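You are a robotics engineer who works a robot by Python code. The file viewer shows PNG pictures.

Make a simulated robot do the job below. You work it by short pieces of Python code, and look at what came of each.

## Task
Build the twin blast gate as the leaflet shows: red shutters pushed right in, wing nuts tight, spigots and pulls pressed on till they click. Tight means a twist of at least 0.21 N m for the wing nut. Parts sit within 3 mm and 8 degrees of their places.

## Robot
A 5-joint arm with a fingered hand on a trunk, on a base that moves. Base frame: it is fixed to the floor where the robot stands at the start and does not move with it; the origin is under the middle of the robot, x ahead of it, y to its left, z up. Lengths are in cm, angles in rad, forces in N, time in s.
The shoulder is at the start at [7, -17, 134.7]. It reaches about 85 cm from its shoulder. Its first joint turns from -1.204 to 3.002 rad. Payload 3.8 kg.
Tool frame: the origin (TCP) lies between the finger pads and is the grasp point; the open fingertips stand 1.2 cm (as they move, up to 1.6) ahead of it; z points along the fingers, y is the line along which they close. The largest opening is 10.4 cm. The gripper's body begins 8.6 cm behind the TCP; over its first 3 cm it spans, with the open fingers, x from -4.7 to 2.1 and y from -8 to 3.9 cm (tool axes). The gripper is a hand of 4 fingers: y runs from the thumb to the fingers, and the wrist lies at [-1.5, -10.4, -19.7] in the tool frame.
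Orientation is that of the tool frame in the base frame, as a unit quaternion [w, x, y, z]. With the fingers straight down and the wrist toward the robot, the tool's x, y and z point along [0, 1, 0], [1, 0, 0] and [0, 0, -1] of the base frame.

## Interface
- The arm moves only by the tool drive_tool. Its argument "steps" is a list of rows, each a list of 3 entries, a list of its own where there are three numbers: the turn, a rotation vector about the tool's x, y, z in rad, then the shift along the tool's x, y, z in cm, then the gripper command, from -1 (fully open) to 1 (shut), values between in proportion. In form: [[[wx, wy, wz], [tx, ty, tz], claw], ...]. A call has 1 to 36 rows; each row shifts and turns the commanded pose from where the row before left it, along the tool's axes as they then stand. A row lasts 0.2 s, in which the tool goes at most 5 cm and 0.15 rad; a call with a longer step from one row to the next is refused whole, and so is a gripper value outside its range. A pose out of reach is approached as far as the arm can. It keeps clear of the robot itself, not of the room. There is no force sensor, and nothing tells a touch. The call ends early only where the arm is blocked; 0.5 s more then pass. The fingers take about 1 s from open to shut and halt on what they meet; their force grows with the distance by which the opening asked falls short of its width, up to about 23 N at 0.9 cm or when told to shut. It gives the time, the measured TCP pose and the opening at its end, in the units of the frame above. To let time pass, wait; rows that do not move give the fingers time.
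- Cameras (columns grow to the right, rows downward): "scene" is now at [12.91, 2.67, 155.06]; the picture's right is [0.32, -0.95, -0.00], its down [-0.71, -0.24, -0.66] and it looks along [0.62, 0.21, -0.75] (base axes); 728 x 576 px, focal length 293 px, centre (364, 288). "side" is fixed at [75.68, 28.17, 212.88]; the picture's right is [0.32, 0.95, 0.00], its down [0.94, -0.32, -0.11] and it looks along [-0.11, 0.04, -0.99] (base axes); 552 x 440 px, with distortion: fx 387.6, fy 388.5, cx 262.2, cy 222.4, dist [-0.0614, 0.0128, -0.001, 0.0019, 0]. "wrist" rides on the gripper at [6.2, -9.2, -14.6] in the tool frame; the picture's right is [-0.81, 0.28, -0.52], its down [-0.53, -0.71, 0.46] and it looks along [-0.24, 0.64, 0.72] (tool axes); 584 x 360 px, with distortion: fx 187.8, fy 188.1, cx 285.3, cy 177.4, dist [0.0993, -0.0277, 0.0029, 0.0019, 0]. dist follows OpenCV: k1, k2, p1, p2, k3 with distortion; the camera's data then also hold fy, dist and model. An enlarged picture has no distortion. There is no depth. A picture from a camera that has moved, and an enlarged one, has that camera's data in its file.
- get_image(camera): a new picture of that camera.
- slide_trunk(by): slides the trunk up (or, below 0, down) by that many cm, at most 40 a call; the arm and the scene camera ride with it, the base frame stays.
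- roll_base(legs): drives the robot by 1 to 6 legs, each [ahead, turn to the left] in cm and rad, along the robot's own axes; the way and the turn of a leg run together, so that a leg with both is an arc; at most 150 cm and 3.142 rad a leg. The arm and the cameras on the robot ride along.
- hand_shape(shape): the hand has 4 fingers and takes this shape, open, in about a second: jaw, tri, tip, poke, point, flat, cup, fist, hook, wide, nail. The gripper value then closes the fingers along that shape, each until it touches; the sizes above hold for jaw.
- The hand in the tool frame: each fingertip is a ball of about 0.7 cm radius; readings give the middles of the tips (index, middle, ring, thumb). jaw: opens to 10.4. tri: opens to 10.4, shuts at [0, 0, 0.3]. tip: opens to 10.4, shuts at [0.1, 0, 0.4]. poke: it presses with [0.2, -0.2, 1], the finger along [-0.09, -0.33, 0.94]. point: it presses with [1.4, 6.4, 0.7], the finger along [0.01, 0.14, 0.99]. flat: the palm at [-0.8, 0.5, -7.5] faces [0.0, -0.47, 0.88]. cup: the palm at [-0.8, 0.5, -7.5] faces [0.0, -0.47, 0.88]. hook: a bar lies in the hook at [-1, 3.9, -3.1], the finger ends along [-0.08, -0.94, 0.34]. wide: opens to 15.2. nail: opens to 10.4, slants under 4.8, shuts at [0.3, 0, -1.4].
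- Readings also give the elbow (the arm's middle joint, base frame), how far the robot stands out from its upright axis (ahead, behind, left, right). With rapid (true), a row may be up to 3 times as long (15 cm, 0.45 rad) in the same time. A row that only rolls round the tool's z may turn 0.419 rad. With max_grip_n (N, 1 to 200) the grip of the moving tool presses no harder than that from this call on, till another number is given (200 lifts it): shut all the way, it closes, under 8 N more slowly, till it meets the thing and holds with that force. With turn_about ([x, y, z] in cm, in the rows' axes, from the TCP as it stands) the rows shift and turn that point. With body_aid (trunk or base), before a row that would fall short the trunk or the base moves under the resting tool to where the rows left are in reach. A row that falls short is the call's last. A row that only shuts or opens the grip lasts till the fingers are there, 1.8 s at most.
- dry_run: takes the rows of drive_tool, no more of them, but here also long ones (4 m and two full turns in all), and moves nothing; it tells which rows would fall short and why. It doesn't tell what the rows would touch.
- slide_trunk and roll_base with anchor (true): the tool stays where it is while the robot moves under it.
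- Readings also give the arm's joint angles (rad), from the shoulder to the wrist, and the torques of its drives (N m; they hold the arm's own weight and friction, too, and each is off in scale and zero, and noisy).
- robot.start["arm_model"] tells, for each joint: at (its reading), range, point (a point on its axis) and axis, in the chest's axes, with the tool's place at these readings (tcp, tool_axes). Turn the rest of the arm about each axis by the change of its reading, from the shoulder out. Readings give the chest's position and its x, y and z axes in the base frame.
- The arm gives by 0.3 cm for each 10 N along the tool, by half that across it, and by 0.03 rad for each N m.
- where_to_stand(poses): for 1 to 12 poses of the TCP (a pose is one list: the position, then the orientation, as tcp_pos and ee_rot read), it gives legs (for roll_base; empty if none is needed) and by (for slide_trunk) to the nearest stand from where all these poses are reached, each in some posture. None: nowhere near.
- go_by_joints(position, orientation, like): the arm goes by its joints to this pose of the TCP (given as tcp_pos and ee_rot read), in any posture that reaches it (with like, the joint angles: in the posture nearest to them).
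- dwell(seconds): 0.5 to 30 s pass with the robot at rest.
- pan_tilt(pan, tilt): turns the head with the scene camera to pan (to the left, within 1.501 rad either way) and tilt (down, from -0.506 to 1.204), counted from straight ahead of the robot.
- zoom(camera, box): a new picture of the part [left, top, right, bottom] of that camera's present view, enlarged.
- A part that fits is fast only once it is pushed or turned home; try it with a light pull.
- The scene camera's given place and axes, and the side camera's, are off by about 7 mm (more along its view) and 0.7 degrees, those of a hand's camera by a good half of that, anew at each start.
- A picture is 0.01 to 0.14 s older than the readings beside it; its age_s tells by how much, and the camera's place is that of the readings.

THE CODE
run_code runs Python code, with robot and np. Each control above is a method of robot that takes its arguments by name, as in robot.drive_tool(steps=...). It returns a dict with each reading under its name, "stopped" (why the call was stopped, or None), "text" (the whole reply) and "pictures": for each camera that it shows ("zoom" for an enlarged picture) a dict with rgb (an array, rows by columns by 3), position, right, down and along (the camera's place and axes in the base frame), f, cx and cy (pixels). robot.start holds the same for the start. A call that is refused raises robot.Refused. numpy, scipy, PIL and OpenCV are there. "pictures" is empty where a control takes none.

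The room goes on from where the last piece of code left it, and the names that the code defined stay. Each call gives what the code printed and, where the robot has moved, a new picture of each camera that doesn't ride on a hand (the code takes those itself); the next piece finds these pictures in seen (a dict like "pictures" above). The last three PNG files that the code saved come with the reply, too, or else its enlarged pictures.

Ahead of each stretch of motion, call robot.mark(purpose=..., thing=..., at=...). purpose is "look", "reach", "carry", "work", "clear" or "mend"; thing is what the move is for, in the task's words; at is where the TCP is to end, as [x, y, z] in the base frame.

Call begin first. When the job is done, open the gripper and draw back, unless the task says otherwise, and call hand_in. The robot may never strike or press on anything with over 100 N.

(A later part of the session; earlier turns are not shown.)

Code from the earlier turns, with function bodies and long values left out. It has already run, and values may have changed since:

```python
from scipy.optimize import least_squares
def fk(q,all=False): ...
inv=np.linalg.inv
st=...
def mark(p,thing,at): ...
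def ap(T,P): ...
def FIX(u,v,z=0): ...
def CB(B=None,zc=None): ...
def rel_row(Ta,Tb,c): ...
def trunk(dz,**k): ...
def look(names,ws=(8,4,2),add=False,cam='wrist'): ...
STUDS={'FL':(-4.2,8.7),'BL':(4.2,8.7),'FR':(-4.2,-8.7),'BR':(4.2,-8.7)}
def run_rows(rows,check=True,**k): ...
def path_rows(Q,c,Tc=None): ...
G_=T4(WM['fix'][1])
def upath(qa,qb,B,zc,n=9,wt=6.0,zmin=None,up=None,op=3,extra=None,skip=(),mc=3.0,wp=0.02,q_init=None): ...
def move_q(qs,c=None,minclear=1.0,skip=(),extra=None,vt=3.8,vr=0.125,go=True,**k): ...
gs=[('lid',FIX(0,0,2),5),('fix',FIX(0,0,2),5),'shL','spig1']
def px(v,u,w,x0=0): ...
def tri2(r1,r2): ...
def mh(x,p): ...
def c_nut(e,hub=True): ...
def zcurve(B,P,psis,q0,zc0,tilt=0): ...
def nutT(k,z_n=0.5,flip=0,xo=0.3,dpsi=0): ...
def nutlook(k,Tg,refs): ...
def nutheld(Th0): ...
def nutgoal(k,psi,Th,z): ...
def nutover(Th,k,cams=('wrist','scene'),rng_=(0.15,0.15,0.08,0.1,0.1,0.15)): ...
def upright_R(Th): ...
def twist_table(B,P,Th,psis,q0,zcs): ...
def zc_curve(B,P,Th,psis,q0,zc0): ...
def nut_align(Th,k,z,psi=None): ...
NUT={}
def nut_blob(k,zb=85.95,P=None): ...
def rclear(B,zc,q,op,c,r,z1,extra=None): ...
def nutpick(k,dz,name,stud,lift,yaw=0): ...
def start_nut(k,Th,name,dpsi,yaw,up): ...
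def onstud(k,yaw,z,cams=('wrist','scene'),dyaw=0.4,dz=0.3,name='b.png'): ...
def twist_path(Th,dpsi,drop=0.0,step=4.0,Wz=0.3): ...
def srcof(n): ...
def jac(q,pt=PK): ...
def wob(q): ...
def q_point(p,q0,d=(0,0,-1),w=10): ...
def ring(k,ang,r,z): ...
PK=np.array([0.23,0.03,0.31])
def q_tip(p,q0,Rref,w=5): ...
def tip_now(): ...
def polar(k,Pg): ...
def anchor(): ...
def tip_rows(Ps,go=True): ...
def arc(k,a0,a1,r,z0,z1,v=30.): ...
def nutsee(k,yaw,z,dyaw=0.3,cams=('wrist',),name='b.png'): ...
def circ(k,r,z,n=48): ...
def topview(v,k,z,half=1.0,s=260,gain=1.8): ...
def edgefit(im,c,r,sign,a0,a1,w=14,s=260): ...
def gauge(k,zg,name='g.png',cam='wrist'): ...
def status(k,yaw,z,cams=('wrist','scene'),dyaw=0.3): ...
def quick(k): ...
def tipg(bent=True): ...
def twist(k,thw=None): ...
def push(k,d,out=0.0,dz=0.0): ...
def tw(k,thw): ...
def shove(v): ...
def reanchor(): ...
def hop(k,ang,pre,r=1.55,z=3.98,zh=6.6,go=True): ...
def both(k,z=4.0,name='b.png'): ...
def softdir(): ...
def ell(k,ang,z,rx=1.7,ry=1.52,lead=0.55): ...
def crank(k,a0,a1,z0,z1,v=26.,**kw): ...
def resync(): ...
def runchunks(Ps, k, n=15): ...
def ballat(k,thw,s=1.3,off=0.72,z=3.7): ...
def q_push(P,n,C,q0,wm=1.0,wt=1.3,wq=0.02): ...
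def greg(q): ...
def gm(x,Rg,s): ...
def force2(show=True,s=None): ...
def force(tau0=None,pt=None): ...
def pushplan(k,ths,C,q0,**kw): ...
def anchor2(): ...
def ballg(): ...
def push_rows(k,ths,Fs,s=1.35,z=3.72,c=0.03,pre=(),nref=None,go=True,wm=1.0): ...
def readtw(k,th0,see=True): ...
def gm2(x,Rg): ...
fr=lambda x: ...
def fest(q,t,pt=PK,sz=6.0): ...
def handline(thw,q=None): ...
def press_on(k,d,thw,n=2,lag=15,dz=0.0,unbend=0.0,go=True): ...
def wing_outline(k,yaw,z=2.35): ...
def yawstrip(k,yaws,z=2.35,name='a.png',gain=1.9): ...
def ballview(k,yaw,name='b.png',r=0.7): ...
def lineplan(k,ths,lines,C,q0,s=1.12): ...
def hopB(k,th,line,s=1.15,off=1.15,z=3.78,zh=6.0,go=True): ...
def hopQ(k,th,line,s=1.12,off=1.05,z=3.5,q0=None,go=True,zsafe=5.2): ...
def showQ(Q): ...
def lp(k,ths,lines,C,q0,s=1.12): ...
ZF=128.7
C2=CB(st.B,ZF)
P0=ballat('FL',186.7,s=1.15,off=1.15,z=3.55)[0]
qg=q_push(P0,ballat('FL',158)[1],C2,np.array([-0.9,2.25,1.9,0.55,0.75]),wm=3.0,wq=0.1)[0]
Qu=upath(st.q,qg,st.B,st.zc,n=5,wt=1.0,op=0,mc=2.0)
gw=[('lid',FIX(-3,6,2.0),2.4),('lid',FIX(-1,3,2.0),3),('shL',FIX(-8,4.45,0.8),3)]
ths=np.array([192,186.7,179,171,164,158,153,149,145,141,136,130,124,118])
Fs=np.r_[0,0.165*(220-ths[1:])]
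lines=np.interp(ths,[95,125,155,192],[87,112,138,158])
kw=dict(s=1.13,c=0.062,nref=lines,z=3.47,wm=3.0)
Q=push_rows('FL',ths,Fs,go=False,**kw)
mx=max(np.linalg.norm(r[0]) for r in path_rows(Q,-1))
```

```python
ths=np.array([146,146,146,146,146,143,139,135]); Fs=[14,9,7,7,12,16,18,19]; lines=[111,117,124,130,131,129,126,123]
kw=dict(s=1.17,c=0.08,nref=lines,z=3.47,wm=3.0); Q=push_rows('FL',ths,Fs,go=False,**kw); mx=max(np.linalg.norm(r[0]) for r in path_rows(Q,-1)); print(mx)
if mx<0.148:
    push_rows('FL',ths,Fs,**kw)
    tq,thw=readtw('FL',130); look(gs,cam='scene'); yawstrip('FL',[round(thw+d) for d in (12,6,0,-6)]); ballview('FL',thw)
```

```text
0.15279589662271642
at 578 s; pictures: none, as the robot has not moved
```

```python
def refine(Q,mx=0.11):
    out=[Q[0]]
    for a_,b_ in zip(Q[:-1],Q[1:]):
        n=int(np.ceil(np.linalg.norm(rel_row(fk(a_),fk(b_),0)[0])/mx-1e-6)); pa,pb=ap(fk(a_),PK),ap(fk(b_),PK)
        for i in range(1,max(n,1)):
            ql=a_+(b_-a_)*i/n; p=pa+(pb-pa)*i/n; out.append(least_squares(lambda q:np.r_[(ap(fk(q),PK)-p)*5,q-ql],ql).x)
        out.append(b_)
    return out
def do_push(k,ths,Fs,lines,s=1.17,c=0.08,z=3.47):
    Q=refine(push_rows(k,np.array(ths,float),Fs,go=False,s=s,c=c,nref=lines,z=z,wm=3.0)); run_rows(path_rows(Q,-1)); st.qc=Q[-1]; st.Rref=fk(Q[-1])[:3,:3]; st.Pc=ap(inv(st.Ca),ap(fk(Q[-1]),PK)-st.off)
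def check(k,th):
    tq,thw=readtw(k,th); look(gs,cam='scene'); print('   line',round(handline(thw))); yawstrip(k,[round(thw+d) for d in (12,6,0,-6)]); ballview(k,thw); return thw
do_push('FL',ths,Fs,lines); thw=check('FL',130)
```

```text
t581.1 tcp[54.23 49.34 94.61] psi134.78 tilt[-12.61  18.81] w0.0 B[17.03 19.12] h73.32 zc128.39 q[-0.74   1.611  2.079  0.182  0.808] tau[13.38 15.2  -7.13 -3.22 -0.75]
cam wrist [ 0.001 -0.078  0.013  0.001  0.001  0.002] 270 / 295 med 0.15
seen tcp [54.203 49.416 94.645] psi 134.91 tilt [-12.44  18.93]
   push: gate [16.1 15.6  4. ] tool [-22.6   2.4   1.8] resid [ 1.1  0.5  0.5 -1.7  3.1] sd [2.4 2.2 2.6]
   ball (161.9, 1.16, 3.33) wing 124 lever 0.91 Fn 22.0 Fu 4.1 TWIST 0.207 bend [-0.09 -0.1   0.08]
cam scene [-0.012 -0.007  0.033  0.001  0.    -0.   ] 372 / 449 med 0.19
   line 120
at 581 s; pictures: scene, side, a.png, b.png
```

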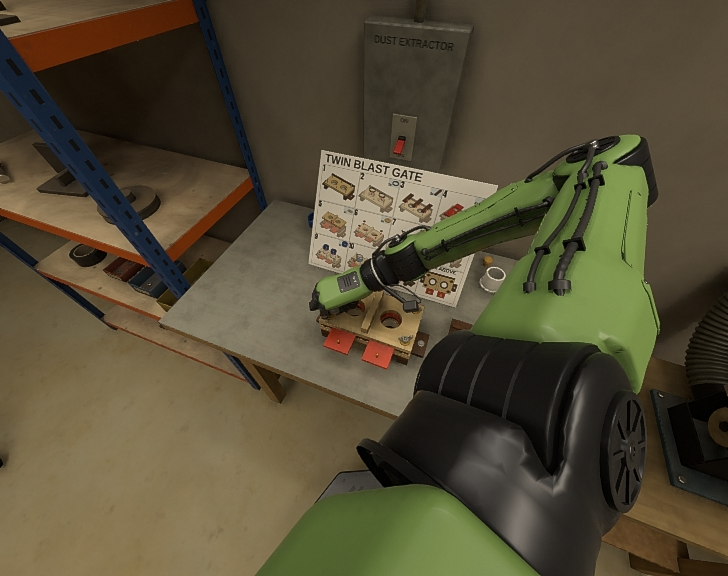

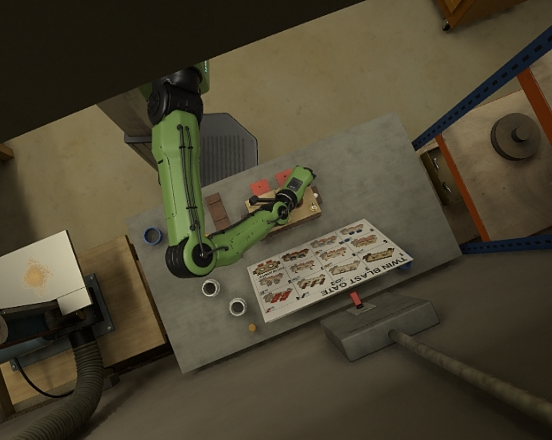

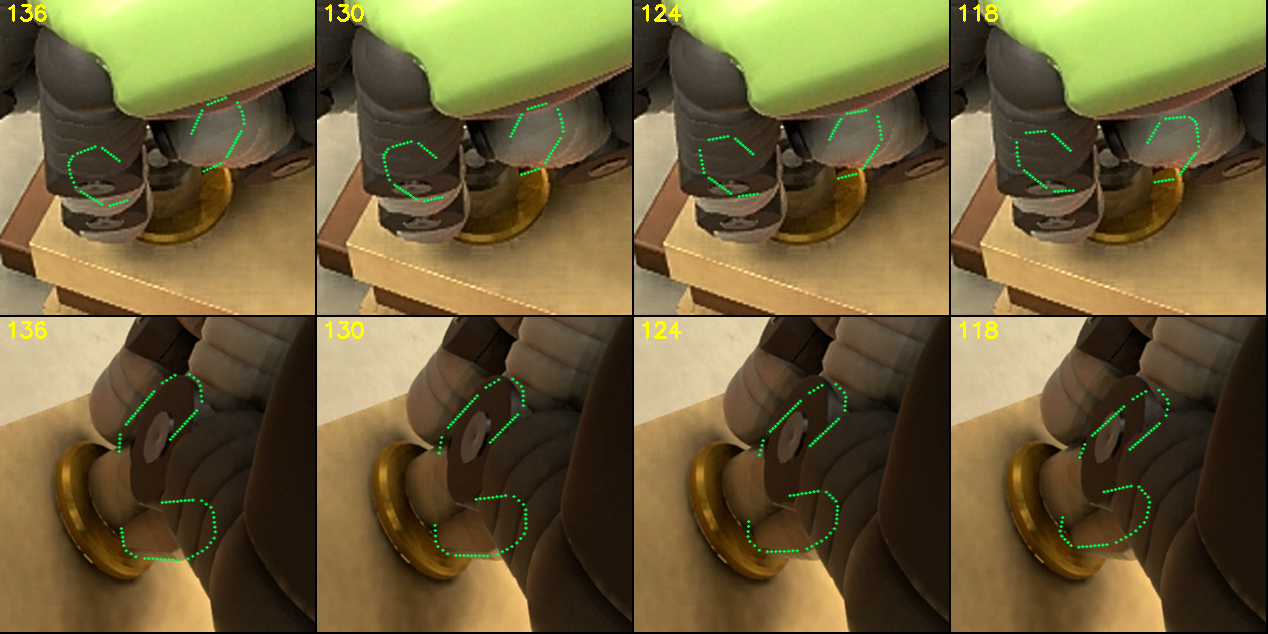

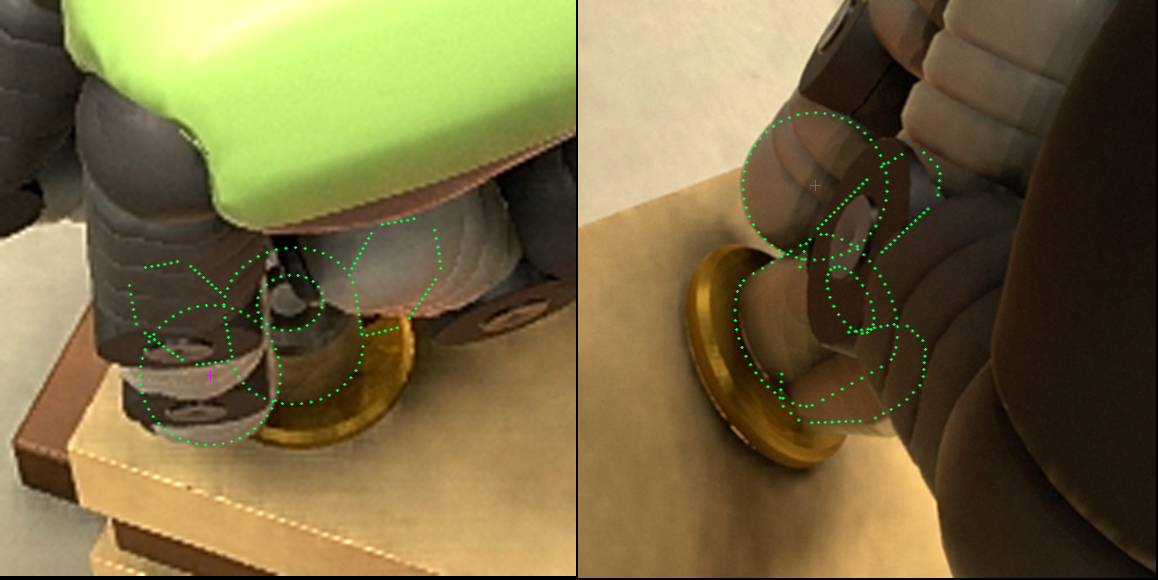

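```python
do_push('FL',[131,127,123,120],[25,27.5,29.5,31],[119,116,113,110],s=1.15,c=0.068,z=3.5); thw=check('FL',120)
```

```text
t582.4 tcp[54.24 49.79 94.7 ] psi120.79 tilt[-1.87 20.61] w0.0 B[16.75 19.25] h73.35 zc128.43 q[-0.724  1.578  2.065  0.159  1.051] tau[ 14.18  17.05 -12.27  -4.68  -0.84]
cam wrist [-0.006 -0.048 -0.07   0.002  0.     0.003] 283 / 301 med 0.15
seen tcp [54.317 49.743 94.752] psi 120.6 tilt [-1.74 20.65]
   push: gate [27.7  8.7 10.6] tool [-28.9  -0.6 -10.8] resid [ 0.4  0.5 -0.3 -1.9  4.7] sd [2.4 2.2 2.4]
   ball (160.6, 1.24, 3.61) wing 125 lever 1.01 Fn 27.7 Fu -8.8 TWIST 0.267 bend [ 0.14 -0.2  -0.13]
cam scene [ 0.001 -0.023  0.033  0.     0.     0.   ] 376 / 465 med 0.18
   line 108
at 582 s; pictures: scene, side, a.png, b.png
```

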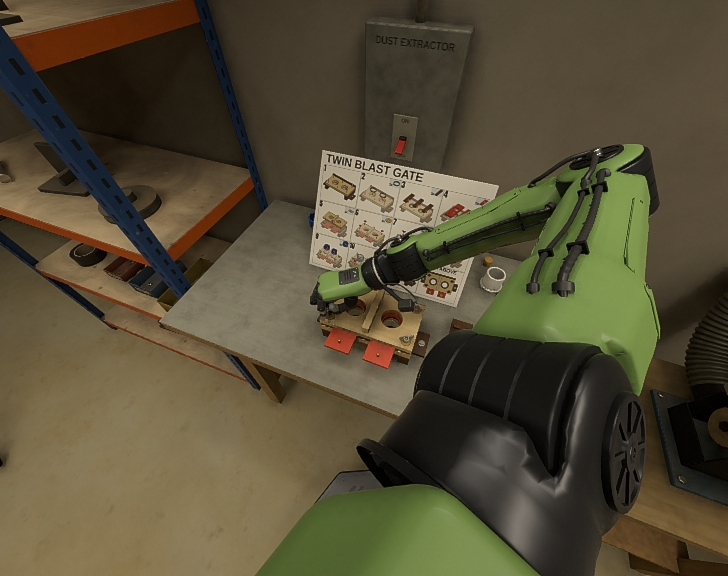

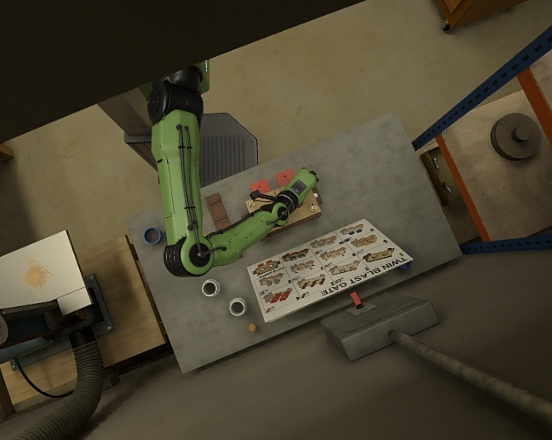

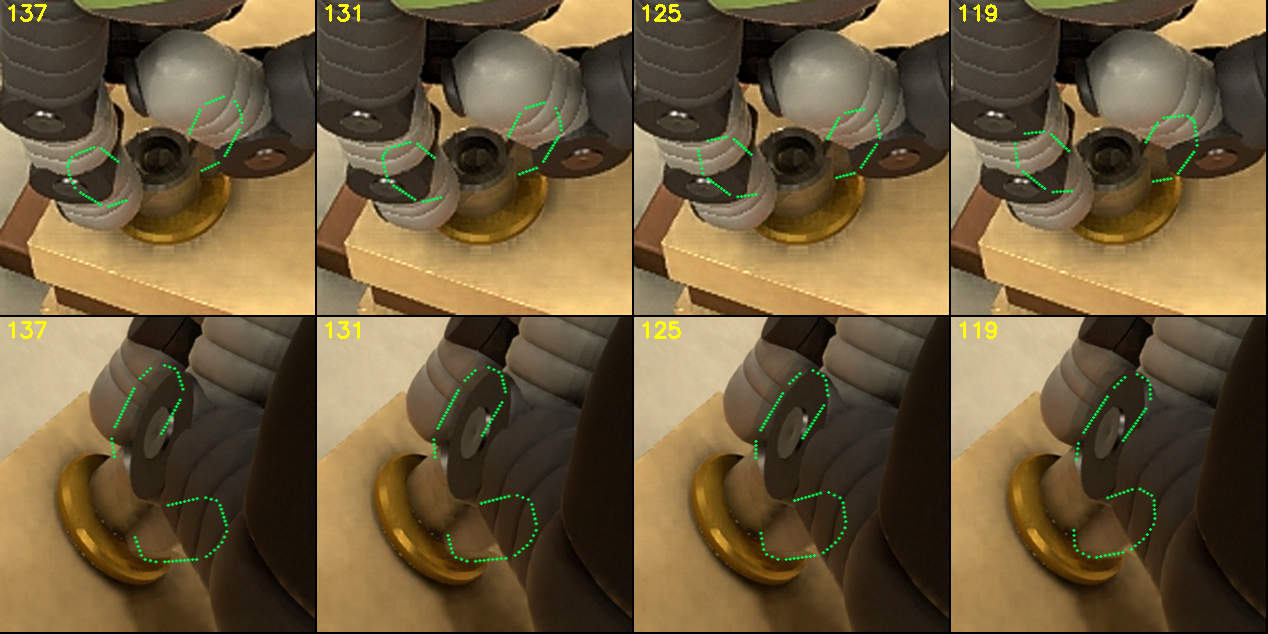

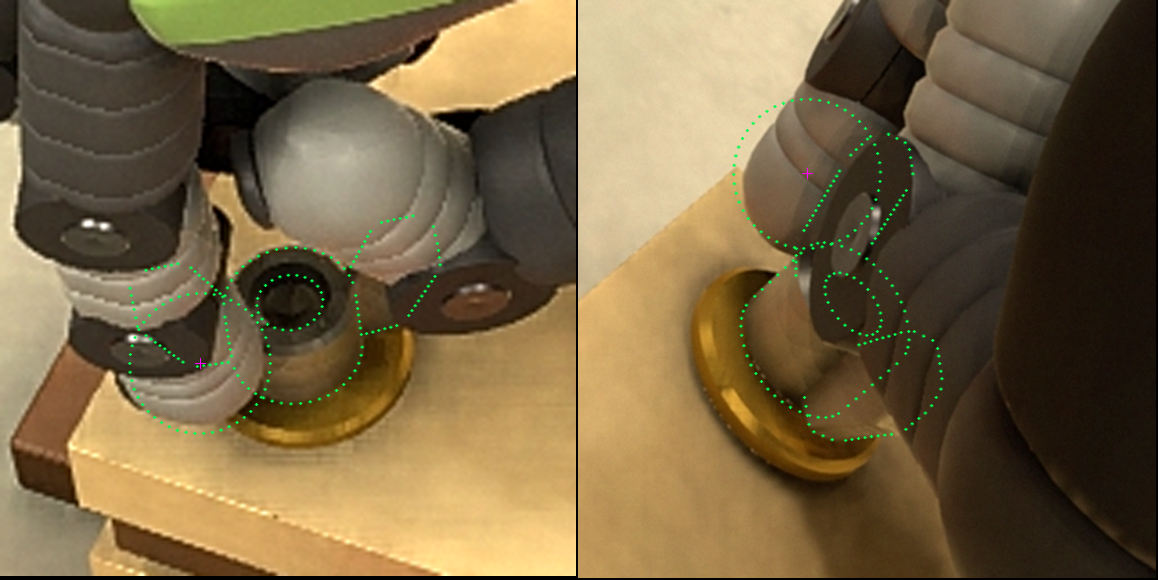

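```python
do_push('FL',[127,126,123,120],[29,29,30.5,32],[114,120,121,119],s=1.17,c=0.068,z=3.45); thw=check('FL',120)
b=ap(inv(G_),ap(st.Tv,st.tips[0]))[:2]-STUDS['FL']; Fg=force(); print('by centre',-(b[0]*Fg[1]-b[1]*Fg[0])/100)
```

```text
t583.9 tcp[54.18 50.1  94.77] psi130.94 tilt[-12.32  21.51] w0.0 B[16.71 19.25] h73.32 zc128.44 q[-0.716  1.529  2.079  0.164  0.808] tau[ 13.5   16.33 -12.32  -4.83  -1.11]
cam wrist [-0.119 -0.109 -0.06   0.002  0.     0.004] 274 / 297 med 0.17
seen tcp [54.165 49.986 94.744] psi 130.91 tilt [-12.14  21.68]
   push: gate [28.   8.7  7.4] tool [-29.2  -6.4  -4.2] resid [ 1.6 -0.4 -0.2 -1.6  4. ] sd [2.6 2.3 2.7]
   ball (153.8, 1.14, 3.52) wing 115 lever 0.88 Fn 29.1 Fu -3.7 TWIST 0.251 bend [ 0.05 -0.45 -0.2 ]
cam scene [-0.013 -0.006  0.018  0.     0.     0.   ] 372 / 466 med 0.19
   line 115
   push: gate [28.   8.7  7.4] tool [-29.2  -6.4  -4.2] resid [ 1.6 -0.4 -0.2 -1.6  4. ] sd [2.6 2.3 2.7]
by centre 0.2300150192349313
at 584 s; pictures: scene, side, a.png, b.png
```

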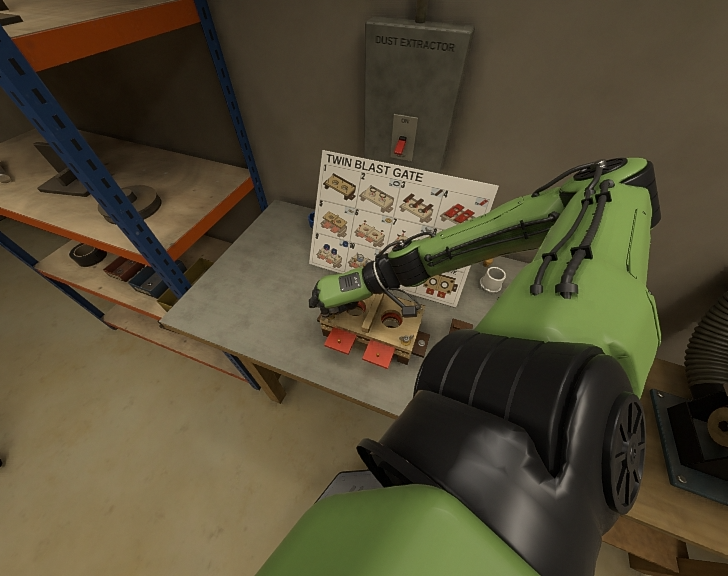

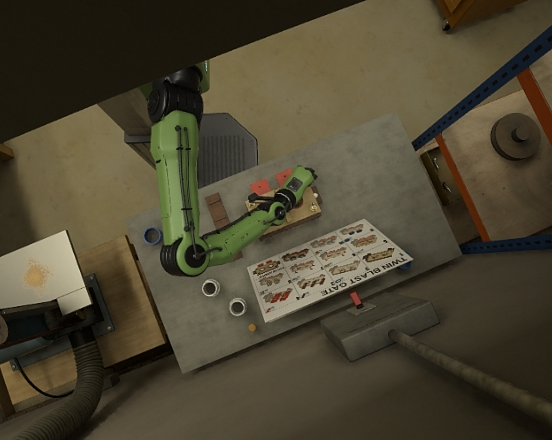

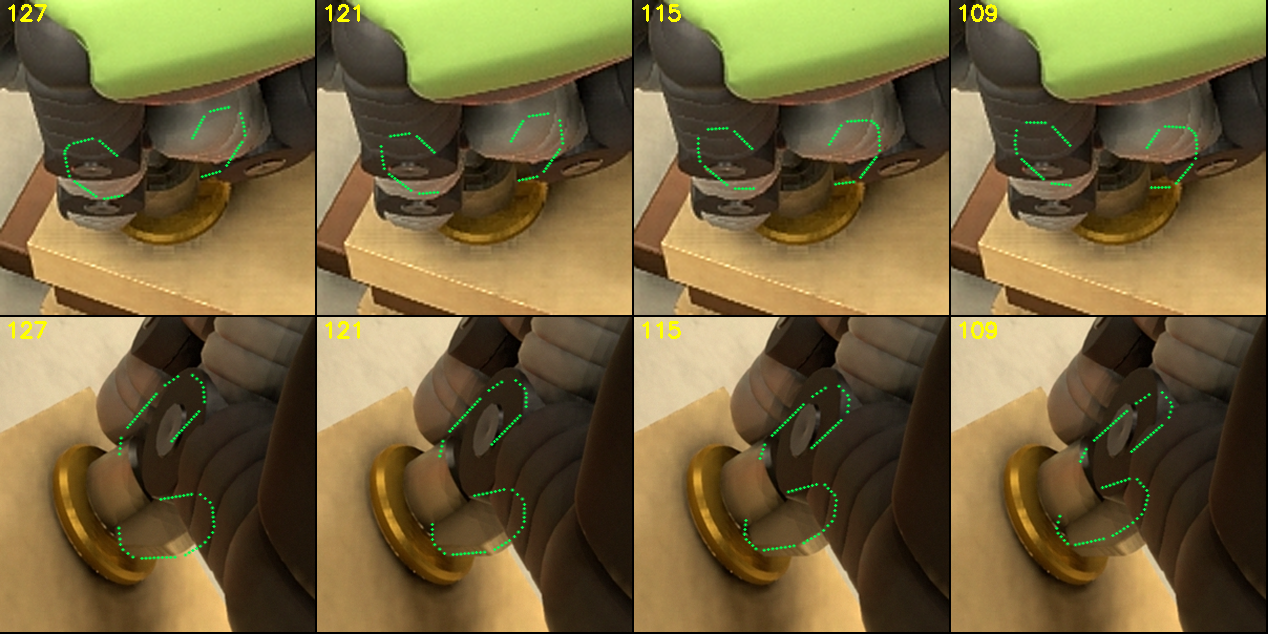

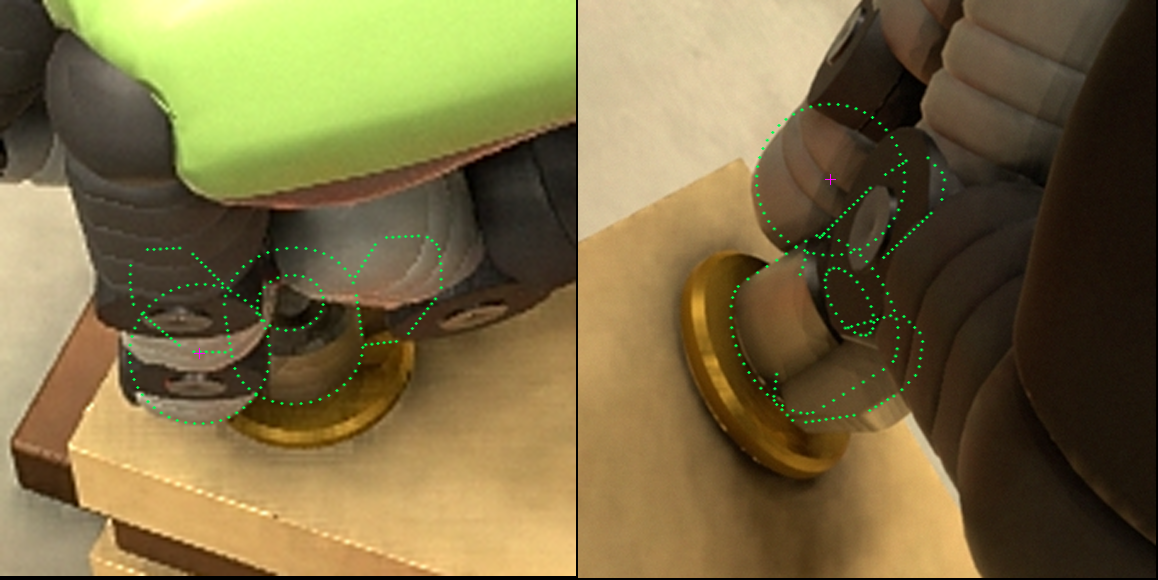

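```python
do_push('FL',[119,118],[35.5,38],[119,119],s=1.12,c=0.068,z=3.42); thw=check('FL',120)
b=ap(inv(G_),ap(st.Tv,st.tips[0]))[:2]-STUDS['FL']; Fg=force(); print('by centre',-(b[0]*Fg[1]-b[1]*Fg[0])/100); yawstrip('FL',[126,122,118,114])
```

```text
t584.8 tcp[54.28 50.04 94.77] psi131.04 tilt[-12.33  21.85] w0.0 B[16.64 19.26] h73.31 zc128.59 q[-0.714  1.518  2.07   0.175  0.801] tau[ 15.37  18.17 -14.67  -5.52  -1.26]
cam wrist [-0.11  -0.043  0.039  0.     0.001  0.004] 279 / 299 med 0.16
seen tcp [54.286 49.915 94.773] psi 130.83 tilt [-12.25  22.07]
   push: gate [34.3  6.1 13.4] tool [-34.4  -9.5 -10.9] resid [ 1.7  0.3 -0.3 -1.7  4.6] sd [2.5 2.2 2.6]
   ball (152.0, 1.21, 3.49) wing 115 lever 0.97 Fn 33.6 Fu -9.3 TWIST 0.313 bend [ 0.12 -0.28 -0.08]
cam scene [ 0.019 -0.012  0.024  0.    -0.     0.   ] 375 / 456 med 0.2
   line 115
   push: gate [34.3  6.1 13.4] tool [-34.4  -9.5 -10.9] resid [ 1.7  0.3 -0.3 -1.7  4.6] sd [2.5 2.2 2.6]
by centre 0.2598822652305137
at 585 s; pictures: scene, side, b.png, a.png
```

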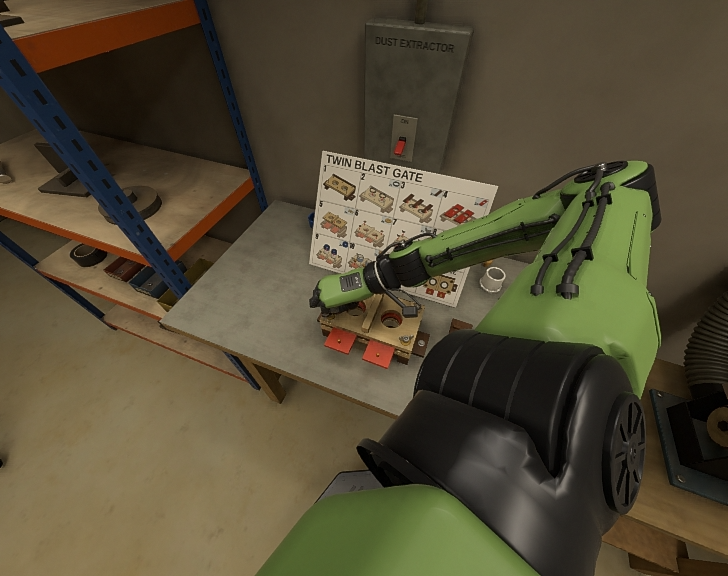

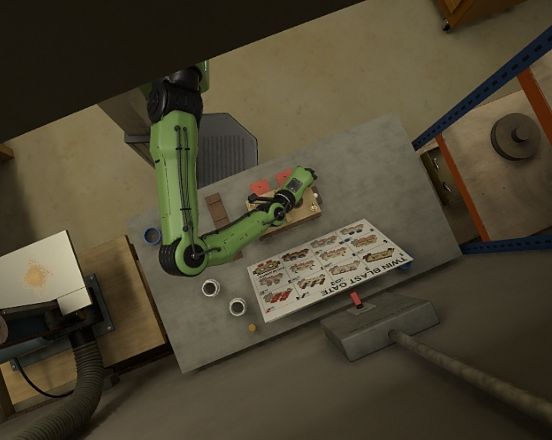

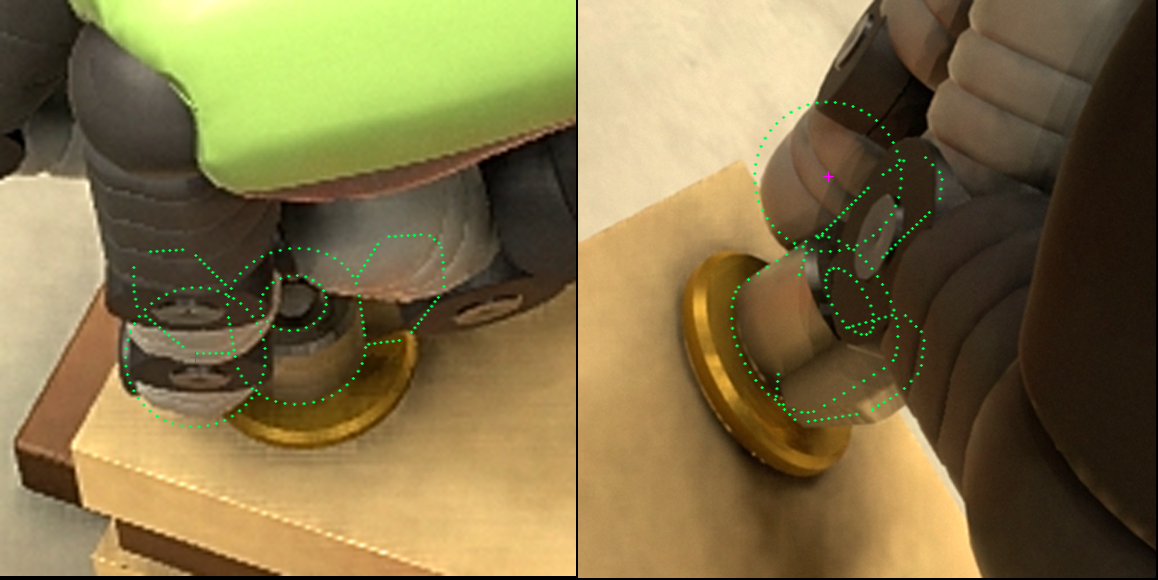

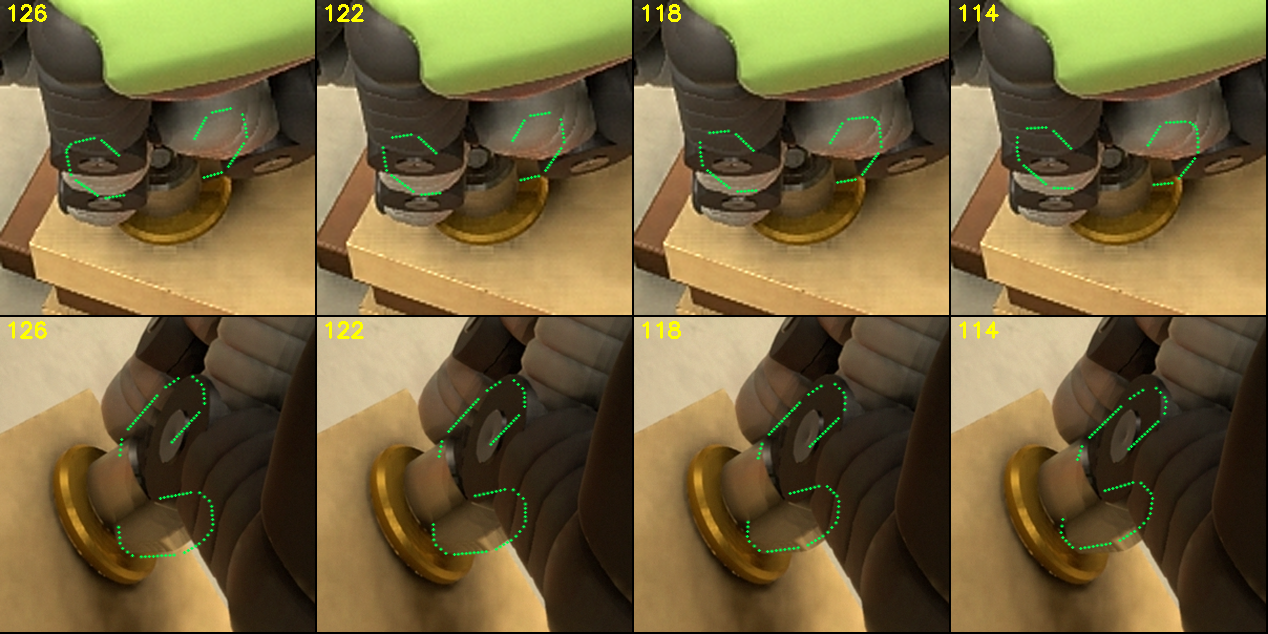

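```python
mark('reach','back left wing nut',ballat('BL',174,s=1.12,off=1.1)[0])
Pb=ballat('FL',121,s=1.1,off=0.95,z=3.55)[0]; Q=[st.qc]; P0=st.Pc.copy()
for t in (0.3,0.6,0.85,1.0):
    p=ap(st.Ca,P0+(Pb-P0)*t)+st.off; Q.append(least_squares(lambda q:np.r_[(ap(fk(q),PK)-p)*5,q-Q[-1]],Q[-1]).x)
run_rows(path_rows(refine(Q),-1)); st.qc=Q[-1]; force()
trunk(131-128.5); look(gw); look(gs,cam='scene'); NUT['FL']=onstud('FL',121,2.33,dyaw=0.15,dz=0.05,name='c.png'); anchor2()
print(onstud('BL',174,2.35,dyaw=0.2,dz=0.05,name='a.png'))
hopQ('BL',174,152,s=1.15,off=1.15,z=3.52,q0=[-0.92,2.2,1.7,0.6,0.8],go=False)
```

```text
t586.2 tcp[54.2  49.52 94.71] psi135.29 tilt[-10.38  21.42] w0.0 B[17.33 19.58] h73.31 zc128.46 q[-0.737  1.587  2.049  0.265  0.815] tau[ 4.14 11.14  1.16  0.4   0.07]
   push: gate [ 1.3 -2.8  1.2] tool [ 0.4 -2.3 -2.4] resid [ 0.  -0.7 -0.3  0.4 -0.6] sd [1.9 1.9 2. ]
t587.2 tcp[54.16 49.44 97.05] psi135.29 tilt[-10.38  21.42] w0.0 B[17.48 19.6 ] h73.30 zc130.94 q[-0.737  1.587  2.049  0.267  0.817] tau[ 4.45 12.81  1.64  0.4   0.1 ]
cam wrist [-0.138 -0.083 -0.042  0.001  0.001  0.005] 310 / 324 med 0.18
seen tcp [54.151 49.396 97.17 ] psi 135.16 tilt [-10.23  21.52]
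cam scene [ 0.005 -0.018 -0.022  0.     0.     0.   ] 400 / 463 med 0.15
scores [165, 165, 165, 165, 165, 165]
[-0.001  0.     0.     0.     0.     0.   ] wrist:97/155 med0.45 scene:100/147 med0.41
FL nut z 2.378 gap 0.038 yaw 120.6
chain vs commanded [-0.001 -0.002 -0.002  0.    -0.002] off manifold 0.016
scores [78, 78, 78, 78, 78, 78]
[-0.     0.     0.    -0.     0.     0.002] wrist:86/170 med0.57 scene:17/148 med1.09
BL nut z 2.367 gap 0.027 yaw 176.0
(np.float64(2.3667890572381935), np.float64(175.9913135481308))
goal [-1.02  2.25  1.68  0.62  0.8 ] rows 11 clear (0.6412806495046437, 'nutFL') None
at 587 s; pictures: scene, side, c.png, a.png
```

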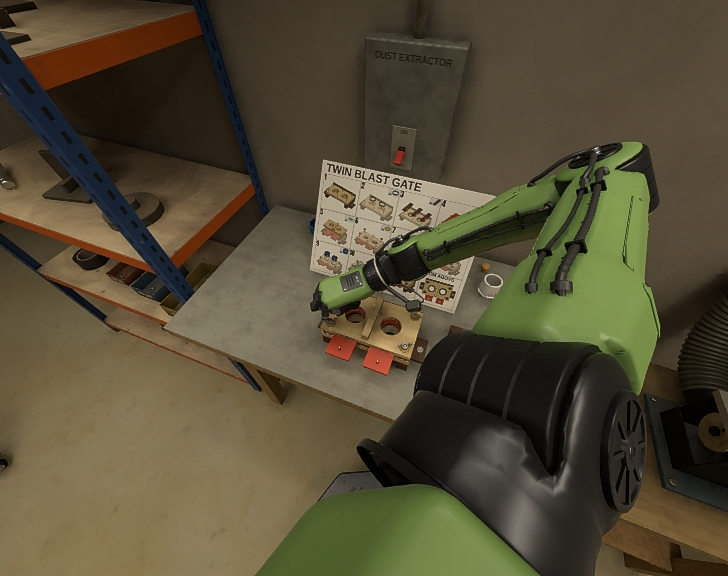

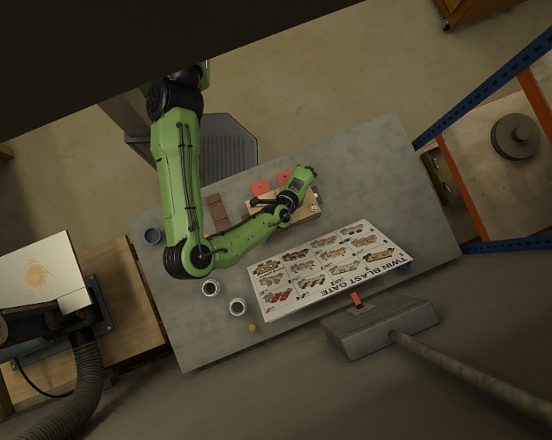

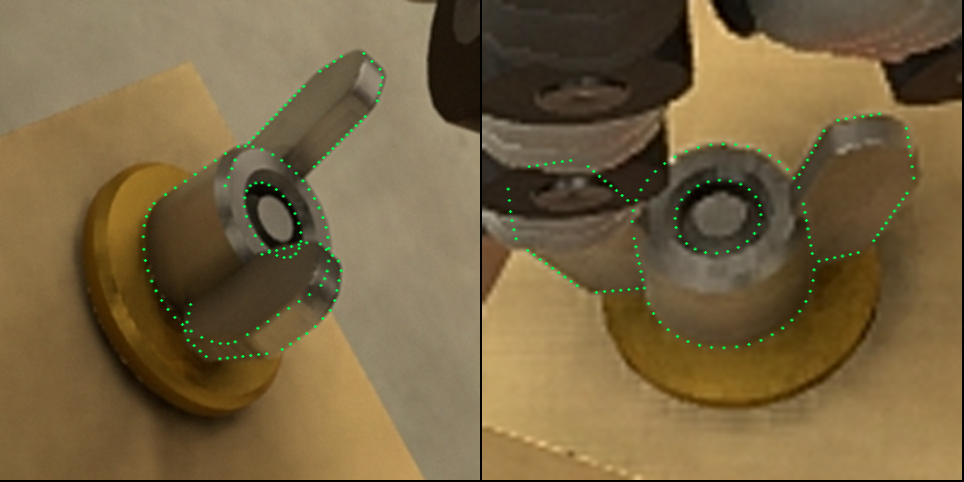

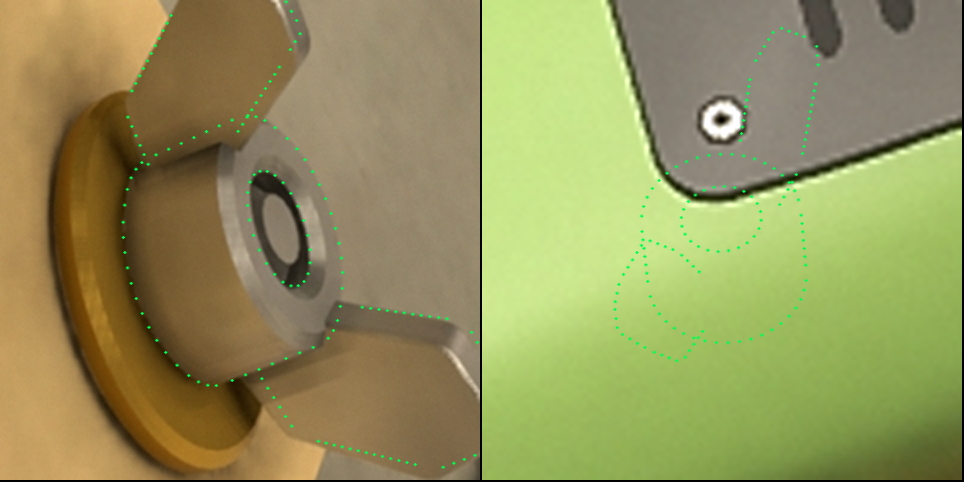

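```python
hopQ('BL',176,155,s=1.15,off=1.15,z=3.52,q0=[-0.92,2.2,1.7,0.6,0.8],zsafe=5.5)
gw=[('lid',FIX(0,5.5,2.0),2.4),('lid',FIX(-3,4,2.0),3),('shL',FIX(-8,4.45,0.8),3)]
look(gw); print(polar('BL',tip_now()),polar('BL',ap(inv(G_),st.Pc)),st.tips[0]-PK); force(); look(gs,cam='scene'); ballview('BL',176); reanchor()
ths=[181,176,168,160,152,144,136]; Fs=[0,4,6,8,10,11.5,13]; lines=[155,154,150,145,138,131,124]
showQ(push_rows('BL',np.array(ths,float),Fs,go=False,s=1.17,c=0.075,nref=lines,z=3.47,wm=3.0))
```

```text
goal [-1.03  2.28  1.66  0.66  0.78] rows 11 clear (0.6635400002174163, 'nutFL') None
t589.8 tcp[62.34 48.86 94.67] psi167.13 tilt[-1.97 -5.97] w0.0 B[17.45 19.55] h73.30 zc130.98 q[-1.033  2.278  1.663  0.656  0.78 ] tau[ 9.65  6.38 -1.6   0.21  0.03]
cam wrist [ 0.045 -0.031  0.071  0.001  0.002  0.002] 394 / 441 med 0.17
seen tcp [62.391 48.787 94.704] psi 167.06 tilt [-2.08 -5.66]
(-142.7, 1.7, 3.48) (-139.0, 1.63, 3.52) [-0.01  0.07 -0.04]
   push: gate [ 0.   0.2 -0.4] tool [-0.2  0.1  0.4] resid [ 0.5 -1.   0.3 -0.  -0.4] sd [0.8 1.1 1.1]
cam scene [ 0.004 -0.053  0.024 -0.     0.     0.   ] 450 / 521 med 0.1
[-1.03  2.28  1.66  0.66  0.78] 155 [ 0.44  0.   -0.9 ]
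[-1.04  2.29  1.65  0.66  0.79] 155 [ 0.45 -0.   -0.89]
[-1.03  2.31  1.66  0.63  0.81] 154 [ 0.47 -0.02 -0.88]
[-1.02  2.3   1.69  0.57  0.86] 150 [ 0.48 -0.04 -0.87]
[-1.    2.28  1.72  0.5   0.92] 145 [ 0.49 -0.07 -0.87]
[-0.98  2.25  1.76  0.41  1.  ] 137 [ 0.49 -0.12 -0.86]
[-0.96  2.22  1.79  0.33  1.08] 130 [ 0.48 -0.17 -0.86]
[-0.95  2.19  1.82  0.25  1.18] 123 [ 0.45 -0.22 -0.87]
at 590 s; pictures: scene, side, b.png
```

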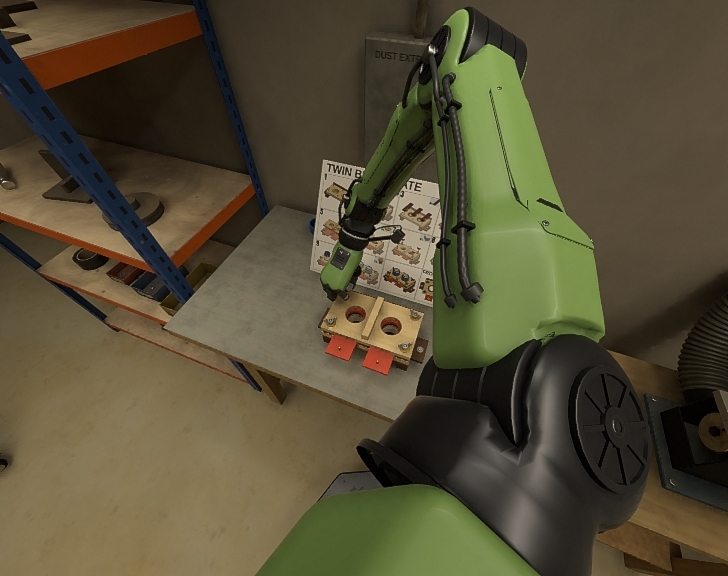

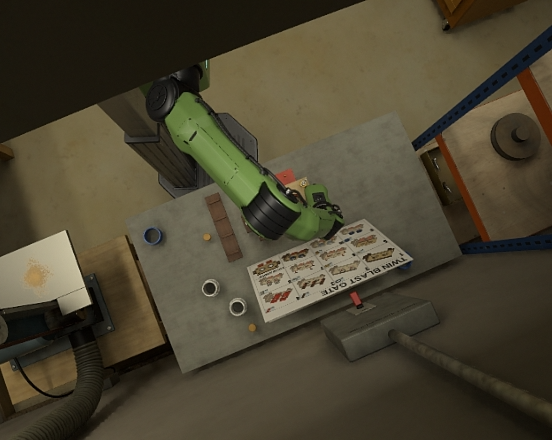

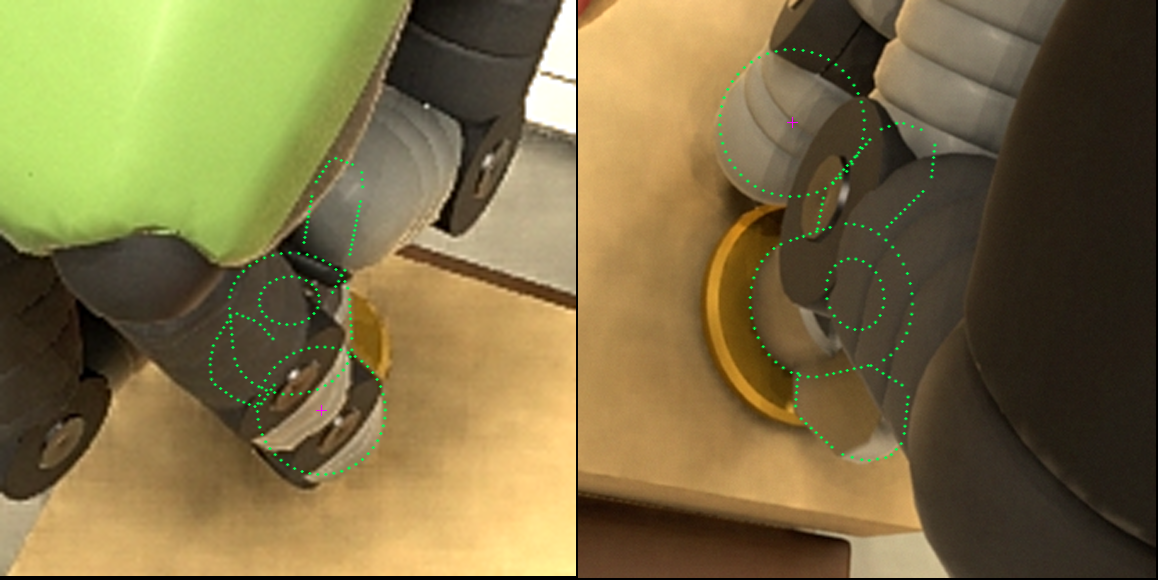

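```python
mark('work','back left wing nut',ballat('BL',75,s=1.1)[0])
do_push('BL',ths,Fs,lines,c=0.075); thw=check('BL',136)
```

```text
t592.2 tcp[62.67 50.41 94.62] psi136.83 tilt[-5.14 -8.47] w0.0 B[17.24 19.45] h73.30 zc130.86 q[-0.951  2.192  1.826  0.255  1.175] tau[11.44  8.34 -5.82 -1.76 -0.21]
cam wrist [-0.077  0.014 -0.002  0.001 -0.001 -0.   ] 408 / 420 med 0.11
seen tcp [62.596 50.396 94.644] psi 137.01 tilt [-5.06 -8.34]
   push: gate [7.5 2.8 1.3] tool [-7.4 -3.3 -0.2] resid [ 0.6 -1.2  0.4 -1.3  2.2] sd [1.7 1.6 1.9]
   ball (151.1, 1.17, 3.43) wing 113 lever 0.92 Fn 8.0 Fu -0.4 TWIST 0.073 bend [-0.03 -0.11  0.  ]
cam scene [ 0.009 -0.038  0.01   0.     0.     0.   ] 473 / 547 med 0.11
   line 123
at 592 s; pictures: scene, side, a.png, b.png
```

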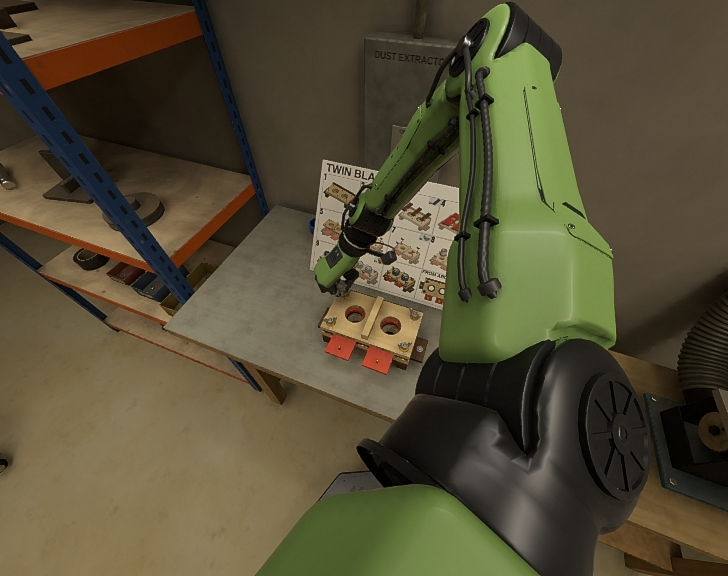

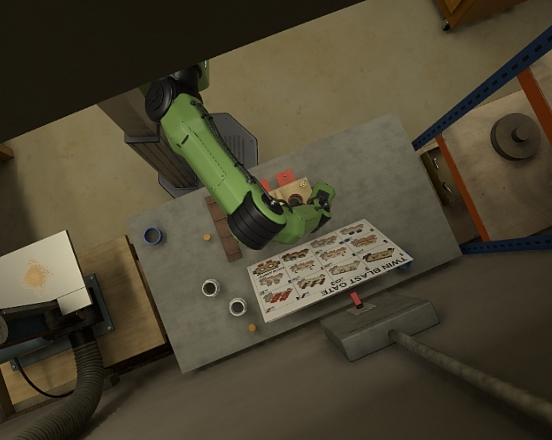

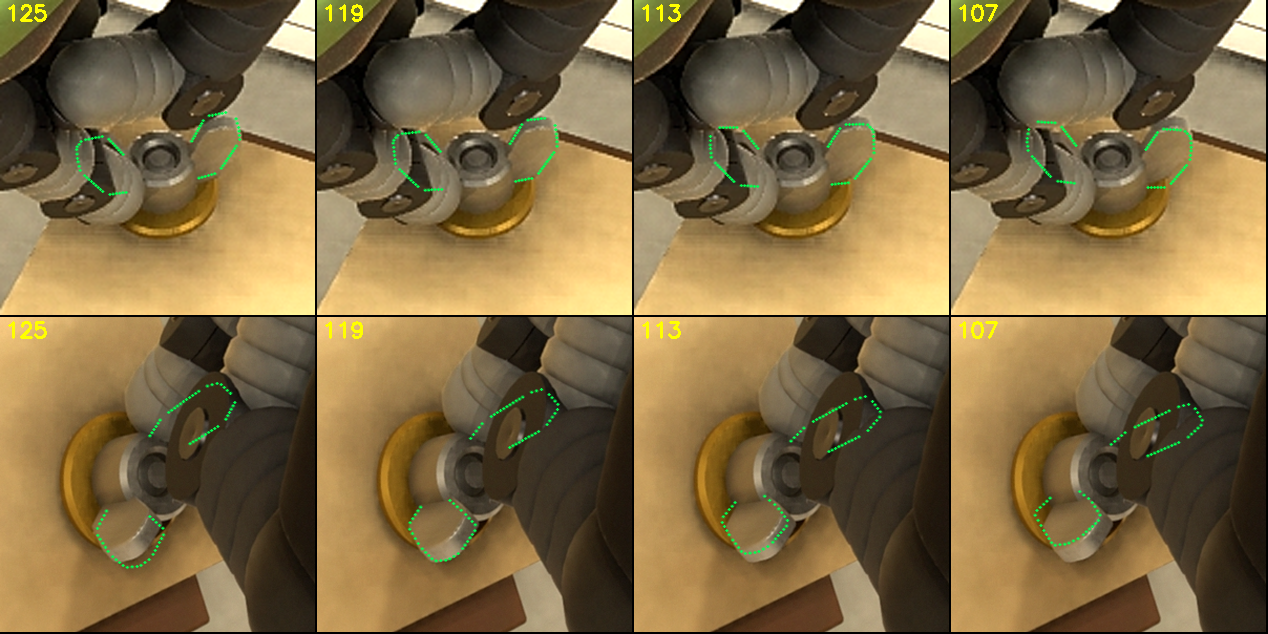

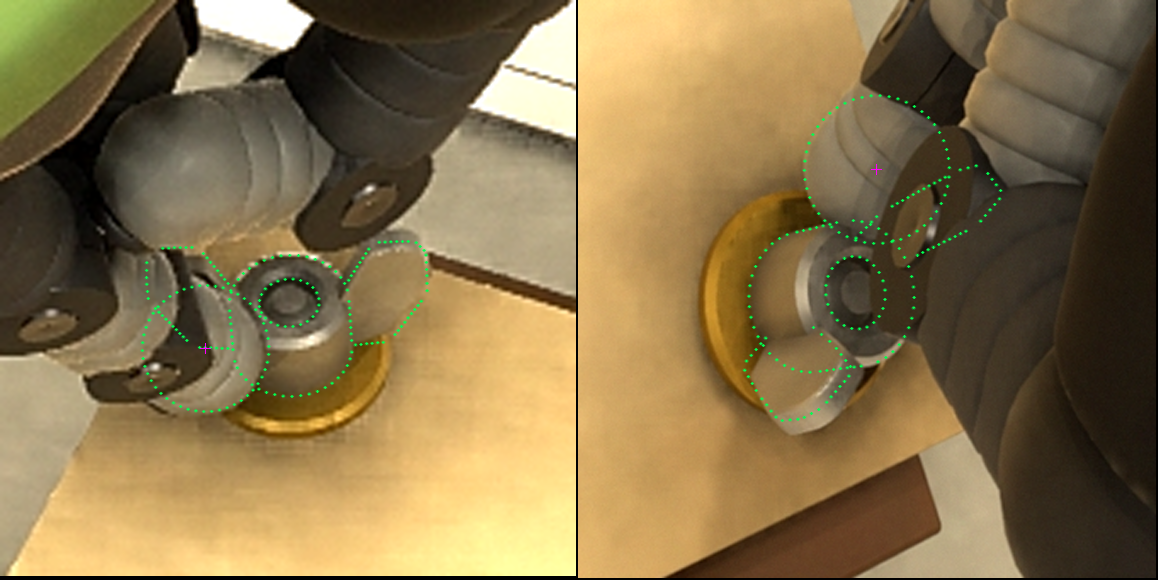

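```python
ths=[119,117,113,107,100,94,88]; Fs=[10,11,12.5,14,16,18,20]; lines=[117,110,104,98,92,87,82]
showQ(push_rows('BL',np.array(ths,float),Fs,go=False,s=1.15,c=0.06,nref=lines,z=3.47,wm=3.0))
do_push('BL',ths,Fs,lines,c=0.06,s=1.15); thw=check('BL',90)
```

```text
[-0.95  2.19  1.82  0.25  1.18] 123 [ 0.45 -0.22 -0.87]
[-0.93  2.15  1.85  0.18  1.27] 116 [ 0.4  -0.26 -0.88]
[-0.91  2.1   1.88  0.1   1.35] 108 [ 0.35 -0.29 -0.89]
[-0.9   2.07  1.9   0.05  1.42] 102 [ 0.29 -0.31 -0.91]
[-0.88  2.03  1.91 -0.01  1.5 ] 96 [ 0.23 -0.32 -0.92]
[-0.87  2.    1.93 -0.06  1.58] 91 [ 0.16 -0.33 -0.93]
[-0.86  1.96  1.94 -0.1   1.64] 86 [ 0.1  -0.32 -0.94]
[-0.85  1.91  1.95 -0.15  1.69] 81 [ 0.04 -0.3  -0.95]
t595.0 tcp[63.15 50.68 94.83] psi91.91 tilt[2.84 1.42] w0.0 B[16.98 19.65] h73.37 zc130.92 q[-0.848  1.909  1.97  -0.147  1.693] tau[ 9.95 12.49 -9.15 -3.52 -0.44]
cam wrist [ 0.012 -0.037  0.009  0.001 -0.004 -0.006] 360 / 364 med 0.12
seen tcp [63.167 50.709 94.771] psi 92.31 tilt [2.81 1.33]
   push: gate [14.3  9.8 -4.9] tool [-14.2  10.1   4.5] resid [-0.3  0.3  0.6 -0.7  0.2] sd [3.3 1.8 3.7]
   ball (121.8, 1.15, 3.57) wing 83 lever 0.90 Fn 13.0 Fu 11.4 TWIST 0.134 bend [-0.03 -0.11  0.  ]
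cam scene [ 0.031 -0.038  0.005  0.     0.001  0.   ] 485 / 544 med 0.11
   line 81
at 595 s; pictures: scene, side, a.png, b.png
```

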